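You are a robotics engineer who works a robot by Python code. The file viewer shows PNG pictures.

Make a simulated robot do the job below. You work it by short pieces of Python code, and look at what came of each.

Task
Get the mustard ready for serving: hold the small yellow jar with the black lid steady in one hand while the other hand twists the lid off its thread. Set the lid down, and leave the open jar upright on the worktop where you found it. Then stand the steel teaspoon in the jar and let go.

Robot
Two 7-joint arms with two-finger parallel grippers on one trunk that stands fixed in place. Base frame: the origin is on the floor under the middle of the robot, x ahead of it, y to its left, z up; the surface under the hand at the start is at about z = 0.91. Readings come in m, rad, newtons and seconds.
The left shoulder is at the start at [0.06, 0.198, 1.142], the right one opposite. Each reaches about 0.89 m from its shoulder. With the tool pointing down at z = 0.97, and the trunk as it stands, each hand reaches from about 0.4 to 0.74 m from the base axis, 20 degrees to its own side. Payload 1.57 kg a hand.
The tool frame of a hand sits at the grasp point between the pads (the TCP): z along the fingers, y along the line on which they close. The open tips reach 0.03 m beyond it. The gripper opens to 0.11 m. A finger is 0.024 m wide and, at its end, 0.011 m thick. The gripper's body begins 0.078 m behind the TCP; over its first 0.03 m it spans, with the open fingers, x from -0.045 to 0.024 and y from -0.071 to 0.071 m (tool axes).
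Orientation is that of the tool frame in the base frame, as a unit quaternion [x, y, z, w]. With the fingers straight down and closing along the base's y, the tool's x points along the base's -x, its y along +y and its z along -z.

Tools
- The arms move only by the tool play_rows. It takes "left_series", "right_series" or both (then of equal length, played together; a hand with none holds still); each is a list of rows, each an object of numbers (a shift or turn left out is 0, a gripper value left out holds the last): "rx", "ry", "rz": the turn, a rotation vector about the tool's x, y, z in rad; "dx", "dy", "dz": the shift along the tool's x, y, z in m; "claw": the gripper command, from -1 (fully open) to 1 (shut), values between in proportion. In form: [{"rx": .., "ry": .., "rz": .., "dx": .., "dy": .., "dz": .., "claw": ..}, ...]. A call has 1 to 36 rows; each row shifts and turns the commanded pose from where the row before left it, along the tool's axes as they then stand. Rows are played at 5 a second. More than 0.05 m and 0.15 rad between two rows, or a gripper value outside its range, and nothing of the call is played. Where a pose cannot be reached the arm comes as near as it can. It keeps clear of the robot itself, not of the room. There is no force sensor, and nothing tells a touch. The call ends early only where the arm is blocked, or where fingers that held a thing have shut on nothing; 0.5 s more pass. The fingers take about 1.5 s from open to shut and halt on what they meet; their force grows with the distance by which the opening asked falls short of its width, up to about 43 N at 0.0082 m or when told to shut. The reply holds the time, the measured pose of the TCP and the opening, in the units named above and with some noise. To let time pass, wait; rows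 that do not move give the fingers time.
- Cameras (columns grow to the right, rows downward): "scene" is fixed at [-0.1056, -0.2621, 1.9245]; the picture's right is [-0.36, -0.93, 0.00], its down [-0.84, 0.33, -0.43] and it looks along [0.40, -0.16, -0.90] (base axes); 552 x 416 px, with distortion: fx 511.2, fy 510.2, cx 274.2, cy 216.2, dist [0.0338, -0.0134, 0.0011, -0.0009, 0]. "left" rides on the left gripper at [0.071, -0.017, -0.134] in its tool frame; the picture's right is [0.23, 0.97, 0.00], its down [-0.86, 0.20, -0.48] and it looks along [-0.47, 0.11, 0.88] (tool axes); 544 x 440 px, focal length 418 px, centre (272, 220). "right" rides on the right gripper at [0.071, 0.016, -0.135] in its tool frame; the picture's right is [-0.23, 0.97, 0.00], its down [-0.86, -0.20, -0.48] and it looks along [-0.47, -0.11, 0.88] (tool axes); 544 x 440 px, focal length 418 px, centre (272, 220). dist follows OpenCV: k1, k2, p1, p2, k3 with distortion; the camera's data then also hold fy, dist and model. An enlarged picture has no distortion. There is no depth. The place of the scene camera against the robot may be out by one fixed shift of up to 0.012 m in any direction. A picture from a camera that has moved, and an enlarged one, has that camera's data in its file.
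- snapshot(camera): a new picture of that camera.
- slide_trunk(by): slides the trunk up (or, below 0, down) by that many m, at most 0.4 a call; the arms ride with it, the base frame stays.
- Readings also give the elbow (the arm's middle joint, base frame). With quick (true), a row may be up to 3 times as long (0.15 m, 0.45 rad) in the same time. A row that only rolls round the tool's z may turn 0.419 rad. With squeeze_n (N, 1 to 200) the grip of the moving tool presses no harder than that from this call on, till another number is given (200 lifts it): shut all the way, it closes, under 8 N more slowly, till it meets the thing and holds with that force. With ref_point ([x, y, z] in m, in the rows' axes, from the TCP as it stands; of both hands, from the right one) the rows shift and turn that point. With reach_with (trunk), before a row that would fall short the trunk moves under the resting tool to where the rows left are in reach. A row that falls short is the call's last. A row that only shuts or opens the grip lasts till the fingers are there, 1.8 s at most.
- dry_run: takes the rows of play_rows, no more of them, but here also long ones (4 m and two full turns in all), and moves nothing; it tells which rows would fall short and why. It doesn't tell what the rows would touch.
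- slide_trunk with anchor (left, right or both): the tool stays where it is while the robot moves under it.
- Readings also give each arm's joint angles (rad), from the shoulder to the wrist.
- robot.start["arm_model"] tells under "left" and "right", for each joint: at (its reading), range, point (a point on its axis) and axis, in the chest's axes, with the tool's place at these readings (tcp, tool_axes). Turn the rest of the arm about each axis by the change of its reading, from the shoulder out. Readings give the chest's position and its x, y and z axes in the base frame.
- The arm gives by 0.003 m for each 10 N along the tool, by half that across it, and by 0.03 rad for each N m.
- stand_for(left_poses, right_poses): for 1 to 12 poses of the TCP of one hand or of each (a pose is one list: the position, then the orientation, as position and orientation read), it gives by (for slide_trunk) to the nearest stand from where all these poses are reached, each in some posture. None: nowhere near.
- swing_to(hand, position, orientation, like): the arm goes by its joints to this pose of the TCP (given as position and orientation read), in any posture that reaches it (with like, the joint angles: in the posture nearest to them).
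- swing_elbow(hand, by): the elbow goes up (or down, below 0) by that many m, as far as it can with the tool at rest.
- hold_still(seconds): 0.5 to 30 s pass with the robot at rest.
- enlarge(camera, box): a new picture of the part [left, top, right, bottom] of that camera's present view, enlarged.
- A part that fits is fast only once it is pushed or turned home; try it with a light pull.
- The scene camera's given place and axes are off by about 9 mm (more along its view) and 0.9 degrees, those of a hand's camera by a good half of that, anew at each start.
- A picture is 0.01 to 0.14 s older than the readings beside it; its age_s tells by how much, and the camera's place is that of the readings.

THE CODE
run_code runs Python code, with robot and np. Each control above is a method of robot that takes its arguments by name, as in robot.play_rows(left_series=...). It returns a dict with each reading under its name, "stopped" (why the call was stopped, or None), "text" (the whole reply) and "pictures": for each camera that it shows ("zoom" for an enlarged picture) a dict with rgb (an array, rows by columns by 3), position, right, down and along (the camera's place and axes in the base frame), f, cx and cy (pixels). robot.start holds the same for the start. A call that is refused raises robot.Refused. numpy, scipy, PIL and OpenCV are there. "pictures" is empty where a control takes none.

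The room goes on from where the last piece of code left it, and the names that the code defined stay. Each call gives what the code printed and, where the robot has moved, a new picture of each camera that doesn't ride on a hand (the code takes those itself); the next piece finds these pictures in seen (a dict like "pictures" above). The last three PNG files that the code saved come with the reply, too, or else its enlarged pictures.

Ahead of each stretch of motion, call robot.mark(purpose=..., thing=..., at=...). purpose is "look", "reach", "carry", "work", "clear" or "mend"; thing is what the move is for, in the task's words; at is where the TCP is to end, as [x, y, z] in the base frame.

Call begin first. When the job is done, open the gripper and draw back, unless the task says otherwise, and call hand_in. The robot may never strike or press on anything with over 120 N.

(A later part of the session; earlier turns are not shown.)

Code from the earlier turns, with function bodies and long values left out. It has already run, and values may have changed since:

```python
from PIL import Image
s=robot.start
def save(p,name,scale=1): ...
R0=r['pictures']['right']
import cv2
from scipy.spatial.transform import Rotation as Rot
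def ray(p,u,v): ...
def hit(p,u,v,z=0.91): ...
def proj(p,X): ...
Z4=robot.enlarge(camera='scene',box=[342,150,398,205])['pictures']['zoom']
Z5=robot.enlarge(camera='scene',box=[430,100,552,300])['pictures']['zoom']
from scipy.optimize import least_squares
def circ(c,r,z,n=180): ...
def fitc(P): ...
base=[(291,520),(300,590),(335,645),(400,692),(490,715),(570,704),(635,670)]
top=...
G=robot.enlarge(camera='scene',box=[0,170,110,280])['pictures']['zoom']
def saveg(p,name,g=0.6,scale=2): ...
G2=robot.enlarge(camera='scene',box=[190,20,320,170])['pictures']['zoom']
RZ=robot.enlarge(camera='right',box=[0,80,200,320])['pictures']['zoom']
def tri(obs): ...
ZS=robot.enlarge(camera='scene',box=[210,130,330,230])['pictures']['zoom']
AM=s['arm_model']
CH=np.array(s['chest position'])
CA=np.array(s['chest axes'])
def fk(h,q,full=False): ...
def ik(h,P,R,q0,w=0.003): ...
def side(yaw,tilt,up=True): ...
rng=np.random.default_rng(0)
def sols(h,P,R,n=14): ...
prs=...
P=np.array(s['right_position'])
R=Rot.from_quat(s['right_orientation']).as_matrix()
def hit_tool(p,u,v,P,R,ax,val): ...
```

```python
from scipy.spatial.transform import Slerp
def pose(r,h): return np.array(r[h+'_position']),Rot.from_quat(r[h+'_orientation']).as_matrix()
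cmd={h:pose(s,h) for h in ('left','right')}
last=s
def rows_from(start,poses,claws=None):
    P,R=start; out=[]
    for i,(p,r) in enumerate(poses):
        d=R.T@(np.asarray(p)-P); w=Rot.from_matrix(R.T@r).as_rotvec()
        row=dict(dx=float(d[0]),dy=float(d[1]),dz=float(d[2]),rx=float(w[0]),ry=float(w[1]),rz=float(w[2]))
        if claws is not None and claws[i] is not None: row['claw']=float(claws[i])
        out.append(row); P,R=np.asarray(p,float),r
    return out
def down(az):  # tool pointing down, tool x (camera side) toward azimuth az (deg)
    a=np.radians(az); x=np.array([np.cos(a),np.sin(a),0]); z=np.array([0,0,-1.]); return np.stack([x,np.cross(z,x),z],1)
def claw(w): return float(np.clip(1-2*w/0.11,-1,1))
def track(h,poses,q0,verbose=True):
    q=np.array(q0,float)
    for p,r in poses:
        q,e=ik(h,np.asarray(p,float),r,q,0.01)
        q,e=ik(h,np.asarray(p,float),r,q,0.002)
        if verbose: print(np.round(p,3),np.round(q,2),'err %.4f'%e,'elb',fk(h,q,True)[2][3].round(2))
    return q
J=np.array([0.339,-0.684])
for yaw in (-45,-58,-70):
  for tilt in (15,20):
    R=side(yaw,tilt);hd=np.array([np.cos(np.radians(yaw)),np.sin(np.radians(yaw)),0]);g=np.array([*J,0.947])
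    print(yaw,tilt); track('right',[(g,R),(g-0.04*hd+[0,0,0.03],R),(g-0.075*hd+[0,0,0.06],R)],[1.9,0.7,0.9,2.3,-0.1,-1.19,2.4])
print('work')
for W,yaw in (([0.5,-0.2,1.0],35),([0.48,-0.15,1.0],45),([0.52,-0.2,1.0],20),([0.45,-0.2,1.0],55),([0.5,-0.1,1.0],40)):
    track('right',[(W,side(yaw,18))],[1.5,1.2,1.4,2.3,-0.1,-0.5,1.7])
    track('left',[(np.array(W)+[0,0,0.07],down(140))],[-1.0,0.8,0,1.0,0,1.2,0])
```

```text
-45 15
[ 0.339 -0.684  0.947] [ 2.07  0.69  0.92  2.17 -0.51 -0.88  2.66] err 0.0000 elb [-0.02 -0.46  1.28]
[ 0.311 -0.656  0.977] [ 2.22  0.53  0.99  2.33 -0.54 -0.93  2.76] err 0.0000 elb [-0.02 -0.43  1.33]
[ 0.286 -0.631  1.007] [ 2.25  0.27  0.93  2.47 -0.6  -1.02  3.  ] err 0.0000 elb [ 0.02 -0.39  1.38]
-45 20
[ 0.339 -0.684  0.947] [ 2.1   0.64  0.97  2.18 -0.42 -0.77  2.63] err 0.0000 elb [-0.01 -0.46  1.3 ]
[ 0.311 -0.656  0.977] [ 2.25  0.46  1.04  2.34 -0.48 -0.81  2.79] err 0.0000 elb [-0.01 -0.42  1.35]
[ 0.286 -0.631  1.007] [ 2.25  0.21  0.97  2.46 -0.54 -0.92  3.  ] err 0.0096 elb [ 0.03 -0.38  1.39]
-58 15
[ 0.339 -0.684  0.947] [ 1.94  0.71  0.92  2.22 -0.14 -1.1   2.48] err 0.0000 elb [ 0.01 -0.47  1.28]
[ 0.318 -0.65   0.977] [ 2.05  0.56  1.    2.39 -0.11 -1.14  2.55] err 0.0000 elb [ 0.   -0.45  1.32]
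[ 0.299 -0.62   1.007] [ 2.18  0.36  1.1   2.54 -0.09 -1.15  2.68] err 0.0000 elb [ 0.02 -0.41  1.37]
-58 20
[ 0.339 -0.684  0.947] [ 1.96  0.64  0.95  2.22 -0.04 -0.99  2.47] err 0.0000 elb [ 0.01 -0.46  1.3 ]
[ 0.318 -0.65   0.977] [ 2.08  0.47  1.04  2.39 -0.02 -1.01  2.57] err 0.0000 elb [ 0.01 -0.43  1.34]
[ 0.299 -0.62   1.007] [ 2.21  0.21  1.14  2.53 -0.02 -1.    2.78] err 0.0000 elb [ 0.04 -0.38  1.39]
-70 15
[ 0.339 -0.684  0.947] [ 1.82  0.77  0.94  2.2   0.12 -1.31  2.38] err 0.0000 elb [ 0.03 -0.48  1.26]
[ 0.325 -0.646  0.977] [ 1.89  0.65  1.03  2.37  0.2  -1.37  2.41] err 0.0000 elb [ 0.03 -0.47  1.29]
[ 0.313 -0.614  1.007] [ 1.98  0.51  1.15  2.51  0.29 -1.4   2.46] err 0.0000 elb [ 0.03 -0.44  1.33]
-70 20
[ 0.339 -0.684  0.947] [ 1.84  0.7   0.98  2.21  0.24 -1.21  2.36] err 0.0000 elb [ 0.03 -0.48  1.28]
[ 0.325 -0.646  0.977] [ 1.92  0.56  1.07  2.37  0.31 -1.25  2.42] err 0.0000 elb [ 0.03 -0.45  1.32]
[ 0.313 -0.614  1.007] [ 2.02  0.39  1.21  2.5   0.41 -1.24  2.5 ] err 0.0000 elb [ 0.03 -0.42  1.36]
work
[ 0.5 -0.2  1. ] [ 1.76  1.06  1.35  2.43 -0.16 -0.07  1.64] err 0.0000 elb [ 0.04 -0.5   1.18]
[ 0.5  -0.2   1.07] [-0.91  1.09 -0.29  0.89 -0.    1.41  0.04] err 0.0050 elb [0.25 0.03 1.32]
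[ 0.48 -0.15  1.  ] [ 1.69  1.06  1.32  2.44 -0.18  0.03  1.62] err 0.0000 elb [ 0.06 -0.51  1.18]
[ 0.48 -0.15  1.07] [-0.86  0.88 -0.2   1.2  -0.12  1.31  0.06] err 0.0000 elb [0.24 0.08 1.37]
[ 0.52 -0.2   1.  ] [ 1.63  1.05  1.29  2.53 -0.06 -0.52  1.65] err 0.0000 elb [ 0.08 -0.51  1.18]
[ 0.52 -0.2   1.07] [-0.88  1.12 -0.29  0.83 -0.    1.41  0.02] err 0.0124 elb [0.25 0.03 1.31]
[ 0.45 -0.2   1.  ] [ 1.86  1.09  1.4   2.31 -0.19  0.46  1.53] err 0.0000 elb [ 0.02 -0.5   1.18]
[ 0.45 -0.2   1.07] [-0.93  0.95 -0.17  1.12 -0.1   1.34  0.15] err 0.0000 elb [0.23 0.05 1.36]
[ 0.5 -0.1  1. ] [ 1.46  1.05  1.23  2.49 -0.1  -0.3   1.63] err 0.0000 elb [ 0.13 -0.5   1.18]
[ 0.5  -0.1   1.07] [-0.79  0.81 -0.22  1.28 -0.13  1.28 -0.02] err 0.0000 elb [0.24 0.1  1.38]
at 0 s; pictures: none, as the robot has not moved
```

```python
for W,yaw in (([0.40,-0.26,0.98],55),([0.40,-0.26,0.98],40),([0.35,-0.30,0.98],55),([0.35,-0.30,0.98],40),([0.32,-0.32,0.97],45),([0.44,-0.22,0.98],40)):
    print(yaw)
    track('right',[(W,side(yaw,18))],[1.8,1.0,1.4,2.3,-0.1,0.3,1.7])
    track('left',[(np.array(W)+[0,0,0.07],down(115))],[-1.0,0.9,0,1.0,0,1.2,0])
print('lid')
for p in ([0.28,-0.33,0.945],[0.30,-0.335,0.945],[0.26,-0.35,0.945],[0.28,-0.33,1.03]):
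    track('left',[(p,down(115))],[-1.2,0.9,0,1.0,0,1.2,0])
def dry(L=None,R=None):
    kw={}
    if L: kw['left_series']=rows_from(cmd['left'],L)
    if R: kw['right_series']=rows_from(cmd['right'],R)
    r=robot.dry_run(**kw); print(r['text']); return r
Rg=side(-58,18); hd=np.array([np.cos(np.radians(-58)),np.sin(np.radians(-58)),0]); g=np.array([*J,0.947])
print(Rot.from_matrix(cmd['right'][1].T@Rg).as_rotvec())
r=dry(R=[(g-0.04*hd+[0,0,0.09],Rg),(g,Rg)]); print(r.keys())
```

```text
55
[ 0.4  -0.26  0.98] [ 2.08  1.13  1.41  2.27 -0.2   0.68  1.41] err 0.0000 elb [-0.05 -0.49  1.17]
[ 0.4  -0.26  1.05] [-1.    1.04 -0.07  1.07 -0.14  1.32 -0.13] err 0.0000 elb [0.22 0.02 1.34]
40
[ 0.4  -0.26  0.98] [ 2.24  1.15  1.42  2.48 -0.23  0.37  1.46] err 0.0000 elb [-0.09 -0.47  1.17]
[ 0.4  -0.26  1.05] [-1.    1.04 -0.07  1.07 -0.14  1.32 -0.13] err 0.0000 elb [0.22 0.02 1.34]
55
[ 0.35 -0.3   0.98] [ 2.25  0.99  1.38  2.25 -0.01  0.86  1.17] err 0.0000 elb [-0.08 -0.47  1.22]
[ 0.35 -0.3   1.05] [-1.09  1.09 -0.05  1.02 -0.12  1.34 -0.03] err 0.0000 elb [ 0.2  -0.    1.33]
40
[ 0.35 -0.3   0.98] [2.25 0.55 1.15 2.45 0.81 0.8  0.47] err 0.0000 elb [-0.02 -0.43  1.33]
[ 0.35 -0.3   1.05] [-1.09  1.09 -0.05  1.02 -0.12  1.34 -0.03] err 0.0000 elb [ 0.2  -0.    1.33]
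45
[ 0.32 -0.32  0.97] [2.25 0.57 1.08 2.35 0.62 0.93 0.54] err 0.0000 elb [-0.03 -0.43  1.32]
[ 0.32 -0.32  1.04] [-1.14  1.12 -0.04  1.02 -0.11  1.33  0.03] err 0.0000 elb [ 0.18 -0.02  1.33]
40
[ 0.44 -0.22  0.98] [ 2.02  1.13  1.36  2.48 -0.23  0.17  1.53] err 0.0000 elb [-0.03 -0.49  1.17]
[ 0.44 -0.22  1.05] [-0.91  1.   -0.09  1.11 -0.16  1.31 -0.22] err 0.0000 elb [0.23 0.04 1.35]
lid
[ 0.28  -0.33   0.945] [-1.22  1.2  -0.08  1.18 -0.06  1.09  0.08] err 0.0000 elb [ 0.17 -0.04  1.31]
[ 0.3   -0.335  0.945] [-1.18  1.24 -0.09  1.09 -0.07  1.13  0.05] err 0.0000 elb [ 0.18 -0.04  1.3 ]
[ 0.26  -0.35   0.945] [-1.25  1.25 -0.07  1.1  -0.05  1.12  0.11] err 0.0000 elb [ 0.16 -0.05  1.3 ]
[ 0.28 -0.33  1.03] [-1.23  1.1  -0.08  1.09 -0.07  1.28  0.08] err 0.0000 elb [ 0.16 -0.02  1.34]
[ 1.3069  0.7224 -1.795 ]
right hand would fall short: row 1, 2 (row 1: joint 5 at its end (1 is at the shoulder); short by 0.022 m and 0.175 rad; another posture of the arm reaches the last pose; with reach_with the robot looks for a place from which the rows are in reach)
dict_keys(['stopped', 'text', 'right hand would fall short', 'pictures'])
at 0 s; pictures: scene
```

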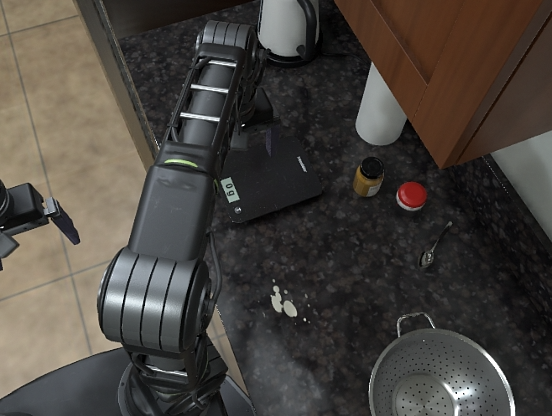

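```python
def boxpts(x0,x1,y0,y1,z0,z1,d=0.008):
    ax=[np.linspace(a,b,max(2,int(abs(b-a)/d)+2)) for a,b in((x0,x1),(y0,y1),(z0,z1))]
    G=np.stack(np.meshgrid(*ax,indexing='ij'),-1); m=np.ones(G.shape[:3],bool); m[1:-1,1:-1,1:-1]=False; return G[m]
def handpts(h,w):
    o=w/2; P=[]
    for sg in(1,-1):
        P+= [boxpts(-.012,.012,sg*o,sg*(o+.012),-.005,.03,.005),boxpts(-.012,.012,sg*o,sg*(o+.017),-.1,-.005,.005)]
    P+=[boxpts(-.045,.024,-.055,.055,-.14,-.078)]
    cy=.016 if h=='right' else -.017
    P+=[boxpts(.05,.1,cy-.022,cy+.022,-.165,-.125)]
    a=np.linspace(0,2*np.pi,24)
    for z in np.arange(-.29,-.13,.015):
        r=.04 if z>-.18 else .052
        P+=[np.stack([r*np.cos(a),r*np.sin(a),np.full(24,z)],1)]
    return np.vstack(P)
def dcyl(X,c,r,z1):
    a=np.linalg.norm(X[:,:2]-c,axis=1)-r; b=X[:,2]-z1
    return np.where((a>0)|(b>0),np.hypot(np.maximum(a,0),np.maximum(b,0)),np.maximum(a,b))
def dbox(X,lo,hi):
    d=np.maximum(np.array(lo)-X,X-np.array(hi)); return np.linalg.norm(np.maximum(d,0),axis=1)+np.minimum(d.max(1),0)
T=np.array([0.263,-0.748])
OBS=dict(jar=lambda X:dcyl(X,J,.03,.998),timer=lambda X:dcyl(X,T,.032,.975),roll=lambda X:dcyl(X,[.476,-.784],.057,1.2),
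 top=lambda X:dbox(X,[-1,-1,0],[1,-.275,.91]),scale=lambda X:dbox(X,[.347,-.585,0],[.517,-.372,.935]),
 cab=lambda X:dbox(X,[.09,-1,1.36],[1,-.555,3]),wall=lambda X:X[:,1]+.893,splash=lambda X:dbox(X,[-1,-1,0],[1,-.877,1.06]),col=lambda X:dcyl(X,[-.13,-.59],.17,1.04))
def clear(h,P,R,w,q=None,thr=0.06):
    X=handpts(h,w)@R.T+P; d={k:f(X).min() for k,f in OBS.items()}
    if q is not None:
        pts=fk(h,q,True)[2]; A=np.vstack([np.linspace(pts[1],pts[3],8),np.linspace(pts[3],pts[4],4),np.linspace(pts[4],pts[5],8)])
        for k,f in OBS.items(): d['arm_'+k]=f(A).min()-0.06
    return {k:round(float(v),3) for k,v in d.items() if v<thr}
pre=g-0.06*hd+[0,0,0.06]
qp=track('right',[(pre,Rg)],[2.0,0.5,1.0,2.5,0,-1.1,2.5])
q0=np.array(s['right_joint angles'])
for t in np.linspace(0,1,16):
    q=q0+(qp-q0)*t; P,R=fk('right',q); print(round(t,2),P.round(3),clear('right',P,R,.11,q))
print(clear('right',g,Rg,.08))
```

```text
[ 0.307 -0.633  1.007] [ 2.16  0.3   1.1   2.49 -0.03 -1.03  2.71] err 0.0000 elb [ 0.03 -0.4   1.38]
0.0 [ 0.353 -0.399  1.186] {}
0.07 [ 0.371 -0.421  1.155] {}
0.13 [ 0.386 -0.443  1.126] {}
0.2 [ 0.399 -0.463  1.099] {'cab': 0.06, 'arm_cab': 0.052}
0.27 [ 0.408 -0.483  1.075] {'cab': 0.052, 'arm_cab': 0.052}
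0.33 [ 0.414 -0.502  1.053] {'cab': 0.054}
0.4 [ 0.418 -0.52   1.034] {'scale': 0.043}
0.47 [ 0.418 -0.537  1.019] {'top': 0.047, 'scale': 0.022}
0.53 [ 0.415 -0.553  1.006] {'top': 0.031, 'scale': 0.006}
0.6 [ 0.409 -0.568  0.997] {'top': 0.019, 'scale': -0.006}
0.67 [ 0.4   -0.583  0.991] {'top': 0.012, 'scale': -0.013}
0.73 [ 0.388 -0.596  0.988] {'jar': 0.028, 'top': 0.012, 'scale': -0.013}
0.8 [ 0.373 -0.608  0.989] {'jar': -0.002, 'top': 0.019, 'scale': -0.006}
0.87 [ 0.354 -0.619  0.992] {'jar': -0.008, 'timer': 0.06, 'top': 0.032, 'scale': 0.008}
0.93 [ 0.332 -0.627  0.998] {'jar': 0.001, 'timer': 0.037, 'top': 0.051, 'scale': 0.032}
1.0 [ 0.307 -0.633  1.007] {'jar': 0.033, 'timer': 0.029, 'scale': 0.06}
{'jar': 0.01, 'timer': 0.012, 'top': 0.016, 'scale': 0.007}
at 0 s; pictures: none, as the robot has not moved
```

```python
# rough recalibration of the scene camera from finger tips and scale marks
def corr(p,x):
    q=dict(p); Rr=Rot.from_rotvec(x[3:]).as_matrix()
    q['position']=np.asarray(p['position'])+x[:3]
    for k in('right','down','along'): q[k]=Rr@np.asarray(p[k])
    return q
CAL=[]
for h,Zp,uv in (('right',ZS,(560,231)),('left',G,(678,568))):
    P,R=pose(s,h); CAL.append((Zp,uv[0]/2,uv[1]/2,P+R@[0.0105,-0.055,0.03],0.0015))
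for a,b in prs: CAL.append((ZS,a[0]/2,a[1]/2,hit(R0,b[0]/2,b[1]/2,0.93),0.008))
def calib():
    def f(x):
        o=[]
        for p,u,v,X,sg in CAL:
            a,d=ray(corr(p,x),u,v); e=(X-a)-d*(d@(X-a)); o+=list(e/sg)
        return np.r_[o,x[:3]/0.01,x[3:]/0.012]
    x=least_squares(f,np.zeros(6)); return x.x,x.fun
XC,fun=calib(); print(XC,fun.round(1))
C=lambda p:corr(p,XC)
print('base',fitc([hit(C(Z4),u/2,v/2,0.913) for u,v in base]))
P,R=pose(s,'right')
for uv in [(223,160),(365,172),(378,28),(238,12)]: print(uv,hit_tool(C(ZS),uv[0]/2,uv[1]/2,P,R,2,-0.135))
P,R=pose(s,'left')
for uv in [(34,572),(145,666),(268,567),(165,473)]: print(uv,hit_tool(C(G),uv[0]/2,uv[1]/2,P,R,2,-0.135))
for uv in [(488,405),(485,365),(440,365),(372,300)]: print('x=.024',uv,hit_tool(C(G),uv[0]/2,uv[1]/2,P,R,0,0.024))
for uv in [(488,405),(340,98),(400,160),(445,205),(450,243),(395,290)]: print('y=-.052',uv,hit_tool(C(G),uv[0]/2,uv[1]/2,P,R,1,-0.052))
TILT=27
Rg=side(-58,TILT,False); g=np.array([*J,0.946])-0.010*Rg[:,2]
Rw=side(50,TILT,False); Wj=np.array([0.40,-0.26,0.99]); Wg=Wj-0.010*Rw[:,2]
Rseq=[(g-0.07*hd+[0,0,0.04],Rg),(g,Rg),(g+[0,0,0.06],Rg),(np.array([0.46,-0.46,1.02]),side(-4,TILT,False)),(Wg,Rw)]
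q=track('right',Rseq,[1.3,0.3,0.3,2.3,0,-0.8,-0.5])
r=dry(R=Rseq)
```

```text
[-0.0025 -0.0093  0.0035 -0.01   -0.0007 -0.0161] [-0.3 -0.1 -0.1  0.2  0.2  0.2  0.1 -0.2  0.1  0.1 -0.3  0.1  0.1 -0.2
  0.1  0.1 -0.4  0.1  0.   0.3 -0.1  0.1 -0.1  0.1 -0.2 -0.2 -0.  -0.2
 -0.9  0.3 -0.8 -0.1 -1.3]
base (array([ 0.3369, -0.6856,  0.0296]), np.float64(0.00025434595366797055))
(223, 160) [ 0.0728  0.0321 -0.135 ]
(365, 172) [ 0.0839  0.0107 -0.135 ]
(378, 28) [ 0.0574 -0.0017 -0.135 ]
(238, 12) [ 0.0454  0.0194 -0.135 ]
(34, 572) [ 0.0602  0.0076 -0.135 ]
(145, 666) [ 0.0842 -0.0069 -0.135 ]
(268, 567) [ 0.0739 -0.0289 -0.135 ]
(165, 473) [ 0.05   -0.0158 -0.135 ]
x=.024 (488, 405) [ 0.024  -0.0544 -0.0796]
x=.024 (485, 365) [ 0.024  -0.0592 -0.0933]
x=.024 (440, 365) [ 0.024  -0.0528 -0.0982]
x=.024 (372, 300) [ 0.024  -0.0518 -0.1257]
y=-.052 (488, 405) [ 0.0185 -0.052  -0.0705]
y=-.052 (340, 98) [-0.0243 -0.052  -0.1184]
y=-.052 (400, 160) [-0.0269 -0.052  -0.0902]
y=-.052 (445, 205) [-0.0295 -0.052  -0.0673]
y=-.052 (450, 243) [-0.019  -0.052  -0.0701]
y=-.052 (395, 290) [ 0.0145 -0.052  -0.1119]
[ 0.297 -0.617  0.991] [ 1.36  0.06  0.27  2.51 -0.02 -0.83 -0.19] err 0.0000 elb [ 0.08 -0.35  1.41]
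[ 0.334 -0.676  0.951] [ 1.33  0.31  0.25  2.25  0.   -0.81 -0.27] err 0.0000 elb [ 0.1  -0.41  1.36]
[ 0.334 -0.676  1.011] [ 1.32  0.12  0.27  2.28  0.04 -0.65 -0.24] err 0.0000 elb [ 0.09 -0.36  1.4 ]
[ 0.46 -0.46  1.02] [ 1.26  0.06  0.36  2.38 -1.11 -0.67  0.29] err 0.0000 elb [ 0.09 -0.35  1.41]
[ 0.394 -0.267  0.995] [ 1.19  0.16  0.32  2.38 -2.08 -0.96  0.48] err 0.0000 elb [ 0.1  -0.37  1.4 ]
every row is in reach
at 0 s; pictures: scene
```

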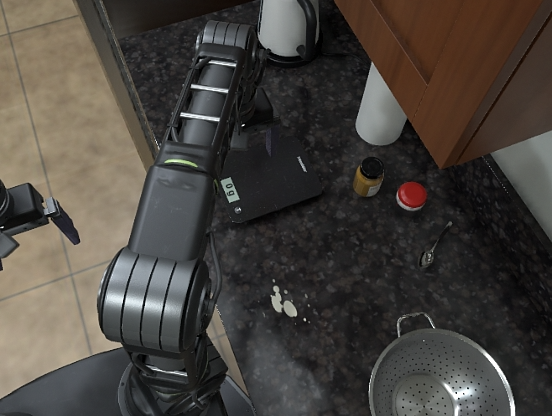

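```python
J=np.array([0.338,-0.686]); g=np.array([*J,0.946])-0.010*Rg[:,2]
T=fitc([hit(C(Z5),u/2,v/2,0.912) for u,v in [(399,425),(405,455),(430,480),(460,489),(490,481)]])[0][:2]; print('timer',T)
def test(Wj,yaw,az0):
    Rw=side(yaw,TILT,False); Wj=np.array(Wj); Wg=Wj-0.010*Rw[:,2]
    Rs=[(g-0.07*hd+[0,0,0.04],Rg),(g,Rg),(g+[0,0,0.06],Rg),(np.array([0.46,-0.46,1.02]),side((yaw-58)/2,TILT,False)),(Wg,Rw)]
    L0p=cmd['left'][0]; Lg=Wj+[0,0,0.069]
    Ls=[(L0p,down(180))]*3+[(L0p,down(70)),(Lg+[0,0.02,0.09],down(az0)),(Lg,down(az0))]+[(Lg,down(az0+k*40)) for k in range(1,9)]+[(Lg+[0,0,0.05],down(az0+320))]
    Rs+=[(Wg,Rw)]*(len(Ls)-len(Rs))
    Rs+=[Rs[3],Rs[2],Rs[2]]; Ls+=[(np.array([0.34,-0.29,1.1]),down(az0+300)),(np.array([0.29,-0.335,1.02]),down(az0+280)),(np.array([0.29,-0.335,0.943]),down(az0+280))]
    print(Wj,yaw,az0,len(Ls)); dry(Ls,Rs)
test([0.40,-0.26,0.99],50,-38)
test([0.38,-0.30,0.99],50,-42)
test([0.42,-0.26,0.99],35,-36)
test([0.31,-0.33,0.98],65,-48)
```

```text
timer [ 0.2591 -0.7496]
[ 0.4  -0.26  0.99] 50 -38 18
left hand would fall short: row 5, 6, 15, 16 (row 5: joint 6 at its end (1 is at the shoulder); short by 0.095 m and 0.838 rad; another posture of the arm reaches the last pose; with reach_with the robot looks for a place from which the rows are in reach)
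[ 0.38 -0.3   0.99] 50 -42 18
left hand would fall short: row 5, 6, 15, 16 (row 5: joint 6 at its end (1 is at the shoulder); short by 0.12 m and 0.942 rad; another posture of the arm reaches the last pose; with reach_with the robot looks for a place from which the rows are in reach)
[ 0.42 -0.26  0.99] 35 -36 18
left hand would fall short: row 5, 6, 15, 16 (row 5: joint 6 at its end (1 is at the shoulder); short by 0.11 m and 0.908 rad; another posture of the arm reaches the last pose; with reach_with the robot looks for a place from which the rows are in reach)
[ 0.31 -0.33  0.98] 65 -48 18
left hand would fall short: row 5, 6, 15, 16 (row 5: joint 6 at its end (1 is at the shoulder); short by 0.097 m and 0.733 rad; another posture of the arm reaches the last pose; with reach_with the robot looks for a place from which the rows are in reach)
at 0 s; pictures: scene
```

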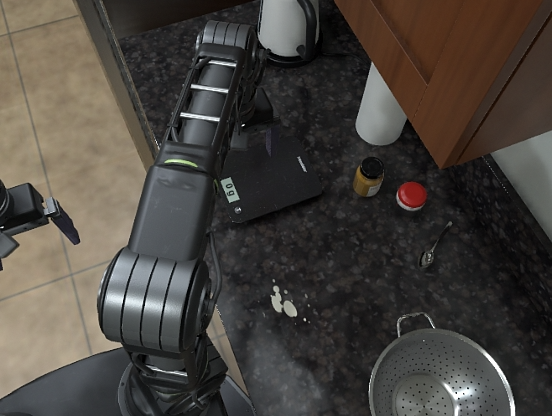

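```python
def test(Wj,yaw,az0,up=0.04,tot=320):
    Rw=side(yaw,TILT,False); Wj=np.array(Wj); Wg=Wj-0.010*Rw[:,2]
    Rs=[(g-0.07*hd+[0,0,0.04],Rg),(g,Rg),(g+[0,0,0.06],Rg),(np.array([0.44,-0.48,1.02]),side((yaw-58)/2,TILT,False)),(Wg,Rw)]
    L0p=cmd['left'][0]; Lg=Wj+[0,0,0.069]
    Ls=[(L0p,down(180))]*3+[(L0p-[0,0,0.02],down(90)),((L0p+Lg)/2,down(0)),(Lg+[0,0.01,up],down(az0)),(Lg,down(az0))]+[(Lg,down(az0+k*tot/8)) for k in range(1,9)]+[(Lg+[0,0,up],down(az0+tot))]
    Rs+=[(Wg,Rw)]*(len(Ls)-len(Rs))
    Rs+=[Rs[3],Rs[2],Rs[2]]; Ls+=[Ls[-1],(np.array([0.29,-0.335,1.02]),down(az0+280)),(np.array([0.29,-0.335,0.943]),down(az0+280))]
    print(Wj,yaw,az0,len(Ls)); dry(Ls,Rs)
test([0.40,-0.26,0.965],50,-38)
test([0.38,-0.30,0.965],50,-42)
test([0.40,-0.22,0.965],45,-36)
test([0.31,-0.33,0.965],65,-48)
test([0.31,-0.33,0.95],50,-48)
test([0.33,-0.32,0.95],45,-48)
```

```text
[ 0.4   -0.26   0.965] 50 -38 19
every row is in reach
[ 0.38  -0.3    0.965] 50 -42 19
left hand would fall short: row 16, 17, 18 (row 16: joint 6 at its end (1 is at the shoulder); short by 0.013 m and 0.0 rad; another posture of the arm reaches the last pose; with reach_with the robot looks for a place from which the rows are in reach)
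[ 0.4   -0.22   0.965] 45 -36 19
every row is in reach
[ 0.31  -0.33   0.965] 65 -48 19
every row is in reach
[ 0.31 -0.33  0.95] 50 -48 19
every row is in reach
[ 0.33 -0.32  0.95] 45 -48 19
every row is in reach
at 0 s; pictures: scene
```

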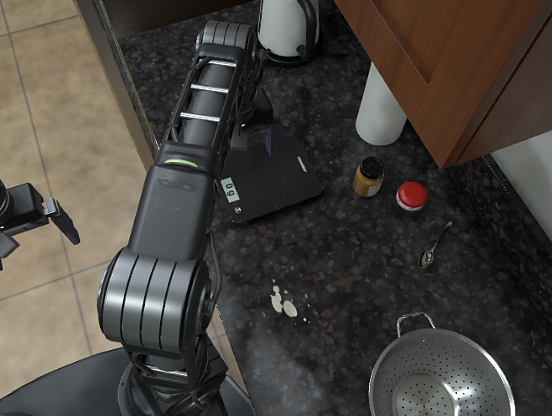

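```python
from scipy.interpolate import PchipInterpolator
def path(start,wps,vmax=0.04,wmax=0.13,nmin=2,n=None):
    Ps=np.array([start[0]]+[np.asarray(w[0],float) for w in wps]); Rs=Rot.from_matrix([start[1]]+[w[1] for w in wps])
    seg=[max(np.linalg.norm(Ps[i+1]-Ps[i])/vmax,(Rs[i].inv()*Rs[i+1]).magnitude()/wmax,1e-3) for i in range(len(wps))]
    u=np.r_[0,np.cumsum(seg)]; fp=PchipInterpolator(u,Ps); fr=Slerp(u,Rs)
    N=n or max(nmin,int(np.ceil(u[-1]+1.2)))
    while True:
        w=np.ones(N)
        if N>=3: w[0]=w[-1]=0.5
        if N>=6: w[1]=w[-2]=0.85
        t=np.minimum(np.cumsum(w)/w.sum()*u[-1],u[-1])
        out=[(fp(a),fr(a).as_matrix()) for a in t]
        st=np.linalg.norm(np.diff([start[0]]+[o[0] for o in out],axis=0),axis=1).max()
        if n or st<0.048: return out
        N+=1
def handpts(h,w):
    o=w/2; P=[]
    for sg in(1,-1):
        P+= [boxpts(-.012,.012,sg*o,sg*(o+.012),-.005,.03,.005),boxpts(-.012,.012,sg*o,sg*(o+.017),-.1,-.005,.005)]
    P+=[boxpts(-.045,.024,-.055,.055,-.13,-.078)]
    cy=.016 if h=='right' else -.017
    P+=[boxpts(.05,.088,cy-.018,cy+.018,-.155,-.127)]
    a=np.linspace(0,2*np.pi,24)
    for z in np.arange(-.29,-.13,.015):
        r=.04 if z>-.18 else .052
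        P+=[np.stack([r*np.cos(a),r*np.sin(a),np.full(24,z)],1)]
    return np.vstack(P)
def status(r):
    for h in('left','right'):
        P,R=pose(r,h); print(h,P,'dP',(P-cmd[h][0]).round(4),'dR',Rot.from_matrix(R@cmd[h][1].T).as_rotvec().round(3),'w',r[h+'_grip_width'],'q',r[h+'_joint angles'],'elb',r[h+'_elbow'])
    print('t',r['t'],'stopped',r['stopped'],'chest',r['chest position'])
def play(L=None,R=None,cl=None,cr=None,**kw):
    global last
    ex=lambda c,n: c if isinstance(c,list) else [c]*n
    if L: kw['left_series']=rows_from(cmd['left'],L,ex(cl,len(L)))
    if R: kw['right_series']=rows_from(cmd['right'],R,ex(cr,len(R)))
    r=robot.play_rows(**kw); last=r
    if L: cmd['left']=(np.array(L[-1][0],float),L[-1][1])
    if R: cmd['right']=(np.array(R[-1][0],float),R[-1][1])
    status(r)
    if r['stopped']: print(r['text'])
    return r
def check(h,ps,w,thr=0.03):
    q=np.array(last[h+'_joint angles'])
    for p,r in ps:
        q=track(h,[(p,r)],q,False); print(np.round(p,3),q.round(2),clear(h,np.asarray(p),r,w,q,thr))
pre=g-0.062*hd+[0,0,0.035]
A1=path(cmd['right'],[(pre,Rg)])
check('right',A1,0.088); dry(R=A1); print(clear('right',g,Rg,0.08))
```

```text
[ 0.352 -0.41   1.177] [ 1.34 -0.37  0.75  1.84 -0.04  1.32 -0.55] {}
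[ 0.348 -0.427  1.163] [ 1.34 -0.42  0.68  1.93 -0.    1.19 -0.57] {}
[ 0.343 -0.446  1.146] [ 1.34 -0.46  0.61  2.03  0.04  1.03 -0.58] {}
[ 0.339 -0.465  1.129] [ 1.34 -0.49  0.56  2.12  0.08  0.87 -0.58] {}
[ 0.334 -0.484  1.111] [ 1.34 -0.5   0.5   2.21  0.12  0.69 -0.59] {}
[ 0.329 -0.504  1.094] [ 1.33 -0.49  0.45  2.29  0.16  0.51 -0.6 ] {}
[ 0.325 -0.523  1.077] [ 1.31 -0.45  0.39  2.37  0.21  0.32 -0.61] {}
[ 0.32  -0.542  1.06 ] [ 1.23 -0.39  0.29  2.43  0.25  0.11 -0.63] {}
[ 0.316 -0.561  1.043] [ 1.06 -0.31  0.1   2.47  0.18 -0.11 -0.56] {}
[ 0.311 -0.581  1.026] [ 0.99 -0.21 -0.01  2.5   0.04 -0.33 -0.39] {}
[ 0.307 -0.6    1.009] [ 1.   -0.09 -0.05  2.51 -0.02 -0.55 -0.27] {'jar': 0.028}
[ 0.303 -0.616  0.994] [ 1.02  0.02 -0.06  2.5  -0.04 -0.73 -0.2 ] {'jar': 0.027}
[ 0.3   -0.626  0.986] [ 1.03  0.09 -0.07  2.48 -0.04 -0.83 -0.16] {'jar': 0.029}
every row is in reach
{'jar': 0.01, 'timer': 0.016, 'top': 0.016, 'scale': 0.031}
at 0 s; pictures: scene
```

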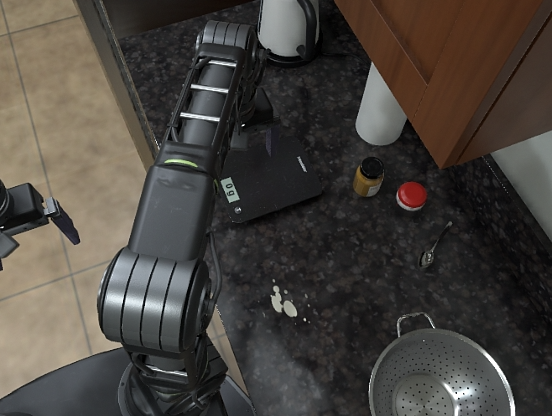

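```python
robot.mark(purpose='reach',thing='small yellow jar',at=g.tolist())
r=play(R=A1,cr=claw(0.084))
R1=robot.snapshot(camera='right')['pictures']['right']; PR1=pose(last,'right')
def overlay(p,curves,name,scale=2,gm=0.7,pts=()):
    im=np.clip((np.asarray(p['rgb'])/255.)**gm*255,0,255).astype(np.uint8)
    im=cv2.resize(im,None,fx=scale,fy=scale,interpolation=cv2.INTER_CUBIC)
    for c in curves:
        uv=proj(p,c)*scale
        for a in uv[::3]: 
            if np.all(np.abs(a)<1e4): cv2.circle(im,(int(round(a[0])),int(round(a[1]))),1,(0,255,0),-1)
    for X in pts:
        a=proj(p,X)[0]*scale; cv2.drawMarker(im,(int(a[0]),int(a[1])),(255,0,255),cv2.MARKER_CROSS,12,1)
    Image.fromarray(im).save(name)
overlay(R1,[circ(J,.0296,.913),circ(J,.0243,.998)],'a.png')
Z6=robot.enlarge(camera='scene',box=[310,140,430,230])['pictures']['zoom']
P,R=PR1
overlay(C(Z6),[],'b.png',pts=[P+R@[a,b*last['right_grip_width']/2,0.03] for a in(-.0115,.0105) for b in (1,-1)])
```

```text
left [ 0.3178 -0.0434  1.1855] dP [ 0.     -0.0004 -0.0001] dR [0.002 0.    0.   ] w 0.1102 q [-1.183, 0.199, -0.316, 1.812, -0.166, 1.41, 0.913] elb [0.1057, 0.2212, 1.4458]
right [ 0.3006 -0.624   0.9861] dP [0.0002 0.0019 0.0006] dR [0.    0.004 0.005] w 0.0837 q [0.745, 0.084, -0.353, 2.491, -0.042, -0.831, -0.138] elb [0.0969, -0.3495, 1.4093]
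t 3.7 stopped None chest [0.0008, -0.001, 1.1415]
at 4 s; pictures: scene, a.png, b.png
```

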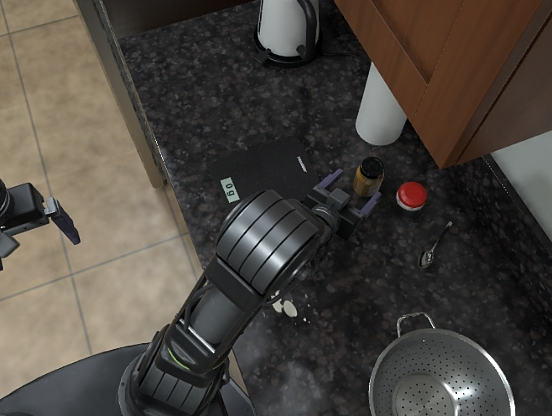

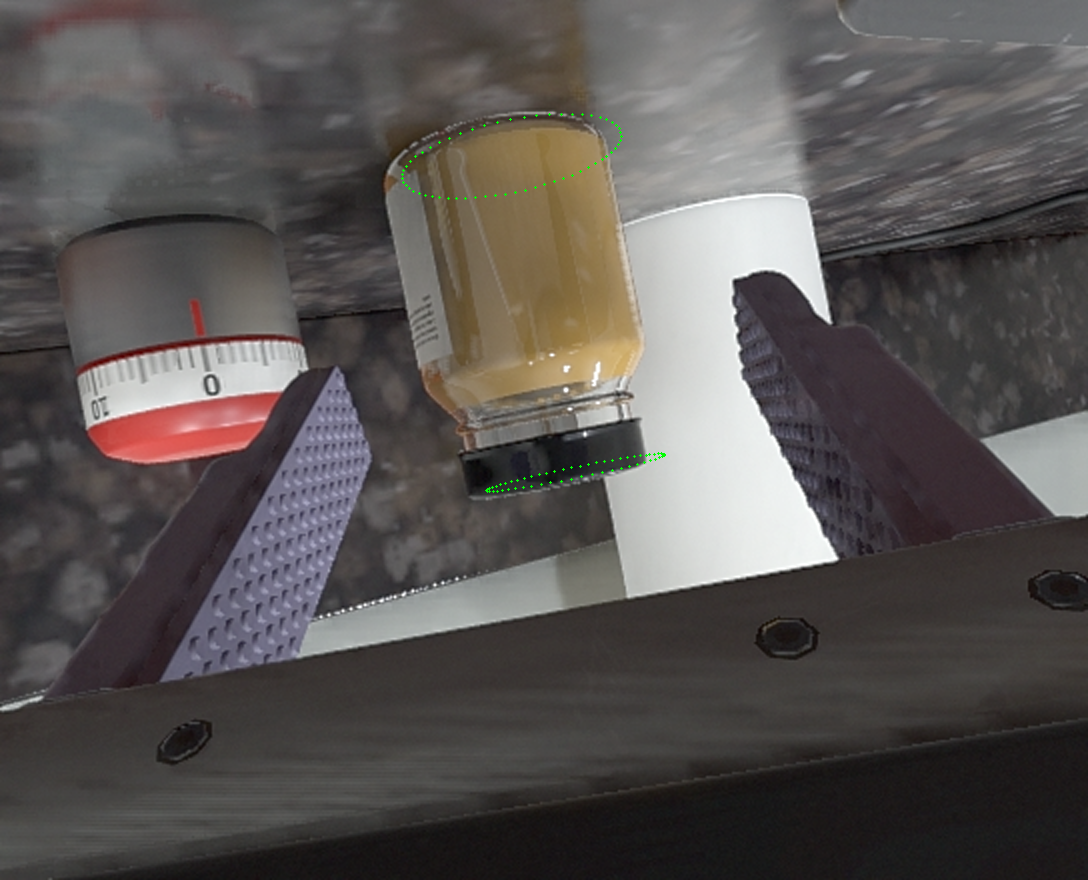

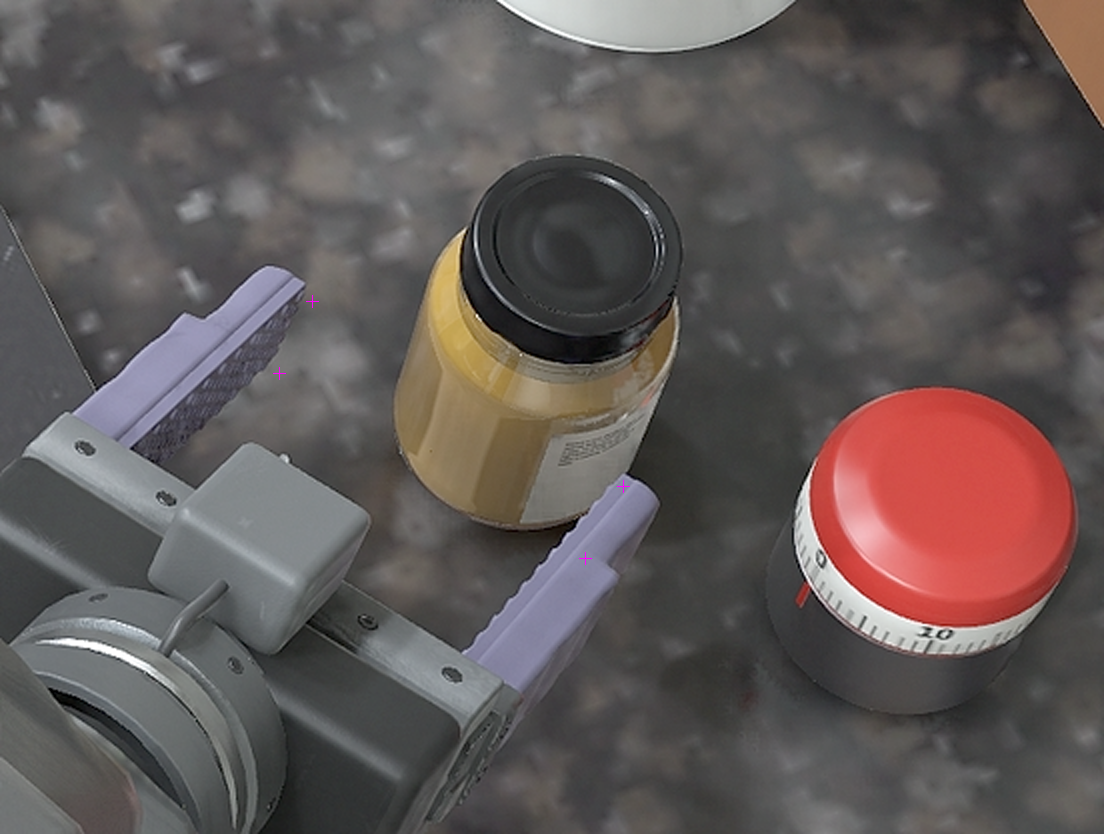

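```python
R2=robot.enlarge(camera='right',box=[150,45,400,260])['pictures']['zoom']; saveg(R2,'a.png',0.7)
print({a:b for a,b in R2.items() if a!='rgb'}); print({a:b for a,b in R1.items() if a!='rgb'})
r=robot.snapshot(camera='right'); print(r.keys()); print(r['text'])
P,R=PR1; print(R.T@(R2['position']-P),R.T@R2['right'],R.T@R2['down'],R.T@R2['along'])
P,R=pose(s,'right'); print(R.T@(R0['position']-P),R.T@R0['right'],R.T@R0['down'],R.T@R0['along'])
```

```text
{'position': array([ 0.2335, -0.4867,  0.9844]), 'right': array([0.8792, 0.4328, 0.199 ]), 'down': array([-0.1858, -0.0732,  0.9799]), 'along': array([ 0.4387, -0.8985,  0.016 ]), 'f': 855.9, 'cx': 265.9, 'cy': 358.1, 'age_s': 0.106}
{'position': array([ 0.2335, -0.4867,  0.9844]), 'right': array([0.8792, 0.4328, 0.199 ]), 'down': array([-0.1858, -0.0732,  0.9799]), 'along': array([ 0.4387, -0.8985,  0.016 ]), 'f': 418.2, 'cx': 272.0, 'cy': 220.0, 'age_s': 0.106}
dict_keys(['stopped', 'text', 'taken', 'pictures'])
taken
[ 0.0708  0.0166 -0.1344] [-0.2277  0.9737  0.    ] [-0.8542 -0.1997 -0.4801] [-0.4674 -0.1093  0.8773]
[ 0.0702  0.0169 -0.1347] [-0.2277  0.9737 -0.0014] [-0.8546 -0.2006 -0.4789] [-0.4666 -0.1079  0.8779]
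at 4 s; pictures: a.png
```

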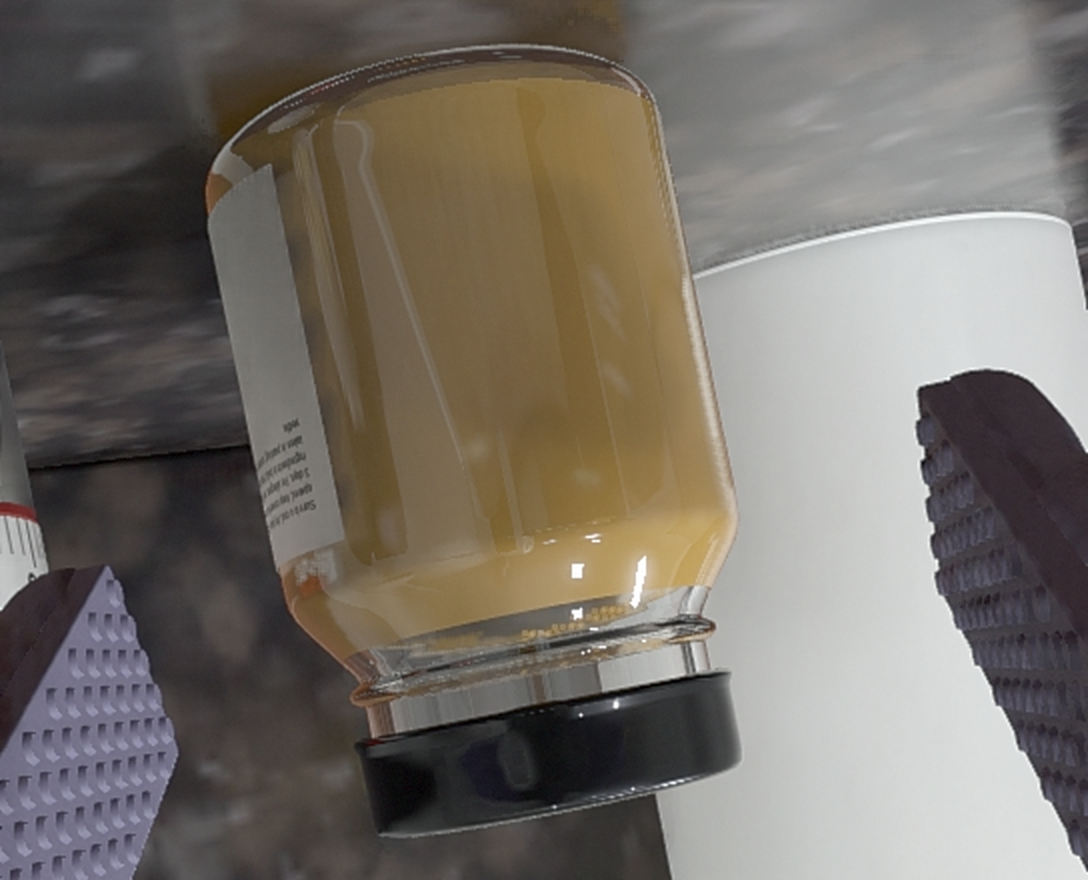

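```python
def corrh(p,x):  # correction in the camera's own axes
    M=np.stack([p['right'],p['down'],p['along']],1); return corr(p,np.r_[M@x[:3],M@x[3:]])
def rd(p,uv,X):
    a,d=ray(p,uv[0]/2,uv[1]/2); return (X-a)-d*(d@(X-a))
def tang(p,uv,c):
    o,d=ray(p,uv[0]/2,uv[1]/2); t=(c-o[:2])@d[:2]/(d[:2]@d[:2]); X=o+t*d; return np.linalg.norm(X[:2]-c),X[2]
w1=0.0837/2
def res(x):
    xs,xr=x[:6],x[6:12]; c=x[12:14]; z0,rj,rl,zl,fa,fb,fz,zs=x[14:22]; o=[]
    S=lambda p:corr(p,xs); H=lambda p:corrh(p,xr)
    for h,Zp,uv in (('right',ZS,(560,231)),('left',G,(678,568))):
        P,R=pose(s,h); o+=list(rd(S(Zp),uv,P+R@[fa,-0.055,fz])/0.0015)
    P,R=PR1
    o+=list(rd(S(Z6),(306,283),P+R@[fb,w1,fz])/0.001)+list(rd(S(Z6),(625,473),P+R@[fb,-w1,fz])/0.001)
    for uv,cc in (((107,565),[fa,-w1,fz]),((178,757),[fb,-w1,fz]),((918,387),[fa,w1,fz]),((938,592),[fb,w1,fz])): o+=list(rd(H(R2),uv,P+R@cc)/0.0007)
    P,R=pose(s,'right')
    for uv,cc in (((283,379),[fa,-.055,fz]),((317,466),[fb,-.055,fz]),((797,266),[fa,.055,fz]),((803,362),[fb,.055,fz])): o+=list(rd(H(R0),uv,P+R@cc)/0.001)
    for a,b in prs: o+=list(rd(S(ZS),a,hit(H(R0),b[0]/2,b[1]/2,zs))/0.0015)
    for u,v in base: o.append((np.linalg.norm(hit(S(Z4),u/2,v/2,z0+0.003)[:2]-c)-rj+0.0005)/0.0006)
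    for u,v in top: o.append((np.linalg.norm(hit(S(Z4),u/2,v/2,zl-0.001)[:2]-c)-rl)/0.0006)
    for uv in [(207,215),(279,570),(663,135),(737,505)]: o.append((tang(H(R2),uv,c)[0]-rj)/0.0004)
    for uv in [(366,790),(737,725)]: o.append((tang(H(R2),uv,c)[0]-rl)/0.0004)
    for uv in [(385,837),(738,768)]: o.append((tang(H(R2),uv,c)[1]-zl)/0.0006)
    for u,v in [(300,90),(400,57),(510,43),(590,55)]: o.append((np.linalg.norm(hit(H(R2),u/2,v/2,z0+0.0005)[:2]-c)-rj+0.002)/0.003)
    for u,v in [(2,105),(40,145),(62,210),(45,262)]: o.append((np.linalg.norm(hit(H(RZ),u/2,v/2,z0+0.003)[:2]-c)-rj+0.0005)/0.0015)
    return np.r_[o,xs[:3]/0.01,xs[3:]/0.012,xr[:3]/0.004,xr[3:]/0.007,(z0-0.91)/0.005,(fa-0.012)/0.001,(fb+0.012)/0.001,(fz-0.03)/0.001,(zs-0.93)/0.01]
x=least_squares(res,np.r_[XC,np.zeros(6),J,0.91,0.03,0.0243,0.998,0.012,-0.012,0.03,0.93],x_scale=0.01,diff_step=None)
print(x.x,x.fun.round(1))
XC,XR=x.x[:6],x.x[6:12]; H=lambda p:corrh(p,XR); c=x.x[12:14]
for n,uv in dict(lidbot=(353,743),lidbot2=(732,672),bead=(351,697),neck=(368,720),shoulder=(280,585),sh2=(737,515),fill=(370,650)).items(): print(n,tang(H(R2),uv,c))
```

```text
[ 0.0007 -0.0049  0.0019 -0.013   0.0034 -0.0209  0.0004 -0.0002 -0.0001
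  0.005  -0.0003 -0.0001  0.333  -0.6857  0.9095  0.0298  0.0244  0.9985
  0.0116 -0.0115  0.0304  0.9222] [ 0.3 -0.4  0.3  0.1  0.6  0.2 -1.1 -0.1 -0.5  0.7  1.  -0.2  0.8  0.2
  0.2  1.   0.3 -0.5 -0.6 -0.5 -0.   0.1  0.1  0.6 -0.6 -0.8  0.1  0.3
 -0.2  0.2 -0.6 -0.9 -0.4  0.8 -0.4  0.3  0.   0.   0.   0.3 -0.3  0.2
  0.3  0.5  0.1  0.7 -0.6  0.5  0.1  1.8 -0.5  0.4 -0.1  0.2 -1.6 -0.7
 -0.6  0.2  0.8  0.8  0.3 -0.1 -0.4  0.5  0.4  0.9 -0.3 -0.4  0.5 -0.2
 -0.1  0.9 -0.3 -0.6 -0.2  0.1 -0.5 -0.3 -0.1 -0.2  0.1 -0.6 -0.5  0.1
 -0.3 -0.2 -0.2 -0.5 -0.4 -0.3 -0.2  0.3  0.1 -0.5  0.2 -1.1  0.3 -1.7
  0.1 -0.1 -0.   0.7 -0.  -0.  -0.1 -0.4  0.5  0.4 -0.8]
lidbot (np.float64(0.02489301293976577), np.float64(0.9854974412928068))
lidbot2 (np.float64(0.024920311399029282), np.float64(0.9862401228580812))
bead (np.float64(0.02396675686873849), np.float64(0.9796509253313533))
neck (np.float64(0.02242286482487095), np.float64(0.9829817001324596))
shoulder (np.float64(0.029966441950433364), np.float64(0.9638711060209161))
sh2 (np.float64(0.029475760897272336), np.float64(0.9667375294779312))
fill (np.float64(0.020375037193376345), np.float64(0.974185934028626))
at 4 s; pictures: none, as the robot has not moved
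```

```python
J=c.copy(); Z0=0.9095; HG=0.034
g=np.array([*J,Z0+HG])-0.010*Rg[:,2]
T=fitc([hit(C(Z5),u/2,v/2,0.912) for u,v in [(399,425),(405,455),(430,480),(460,489),(490,481)]])[0][:2]; print(T,clear('right',g,Rg,0.084))
A2=path(cmd['right'],[(g,Rg)],vmax=0.022)
robot.mark(purpose='reach',thing='small yellow jar',at=g.tolist())
r=play(R=A2+[A2[-1]],cr=[None]*len(A2)+[1])
R3=robot.snapshot(camera='right')['pictures']['right']; PR3=pose(last,'right')
overlay(H(R3),[circ(J,.0296,.913),circ(J,.0296,.964),circ(J,.0248,.986)],'a.png')
Z7=robot.enlarge(camera='scene',box=[310,140,430,230])['pictures']['zoom']
overlay(C(Z7),[circ(J,.0244,.9975)],'b.png')
```

```text
[ 0.2553 -0.7492] {'jar': 0.012, 'timer': 0.013, 'top': 0.014, 'scale': 0.031}
left [ 0.318  -0.0432  1.1854] dP [ 0.0002 -0.0002 -0.0002] dR [0.002 0.    0.   ] w 0.1102 q [-1.182, 0.197, -0.316, 1.813, -0.166, 1.41, 0.913] elb [0.1042, 0.2238, 1.4476]
right [ 0.3274 -0.6756  0.949 ] dP [-0.0009  0.0025  0.001 ] dR [ 0.002 -0.001  0.002] w 0.0596 q [0.78, 0.319, -0.349, 2.26, -0.082, -0.829, -0.031] elb [0.1433, -0.389, 1.3749]
t 6.4 stopped None chest [0.0011, -0.0016, 1.1414]
at 6 s; pictures: scene, a.png, b.png
```

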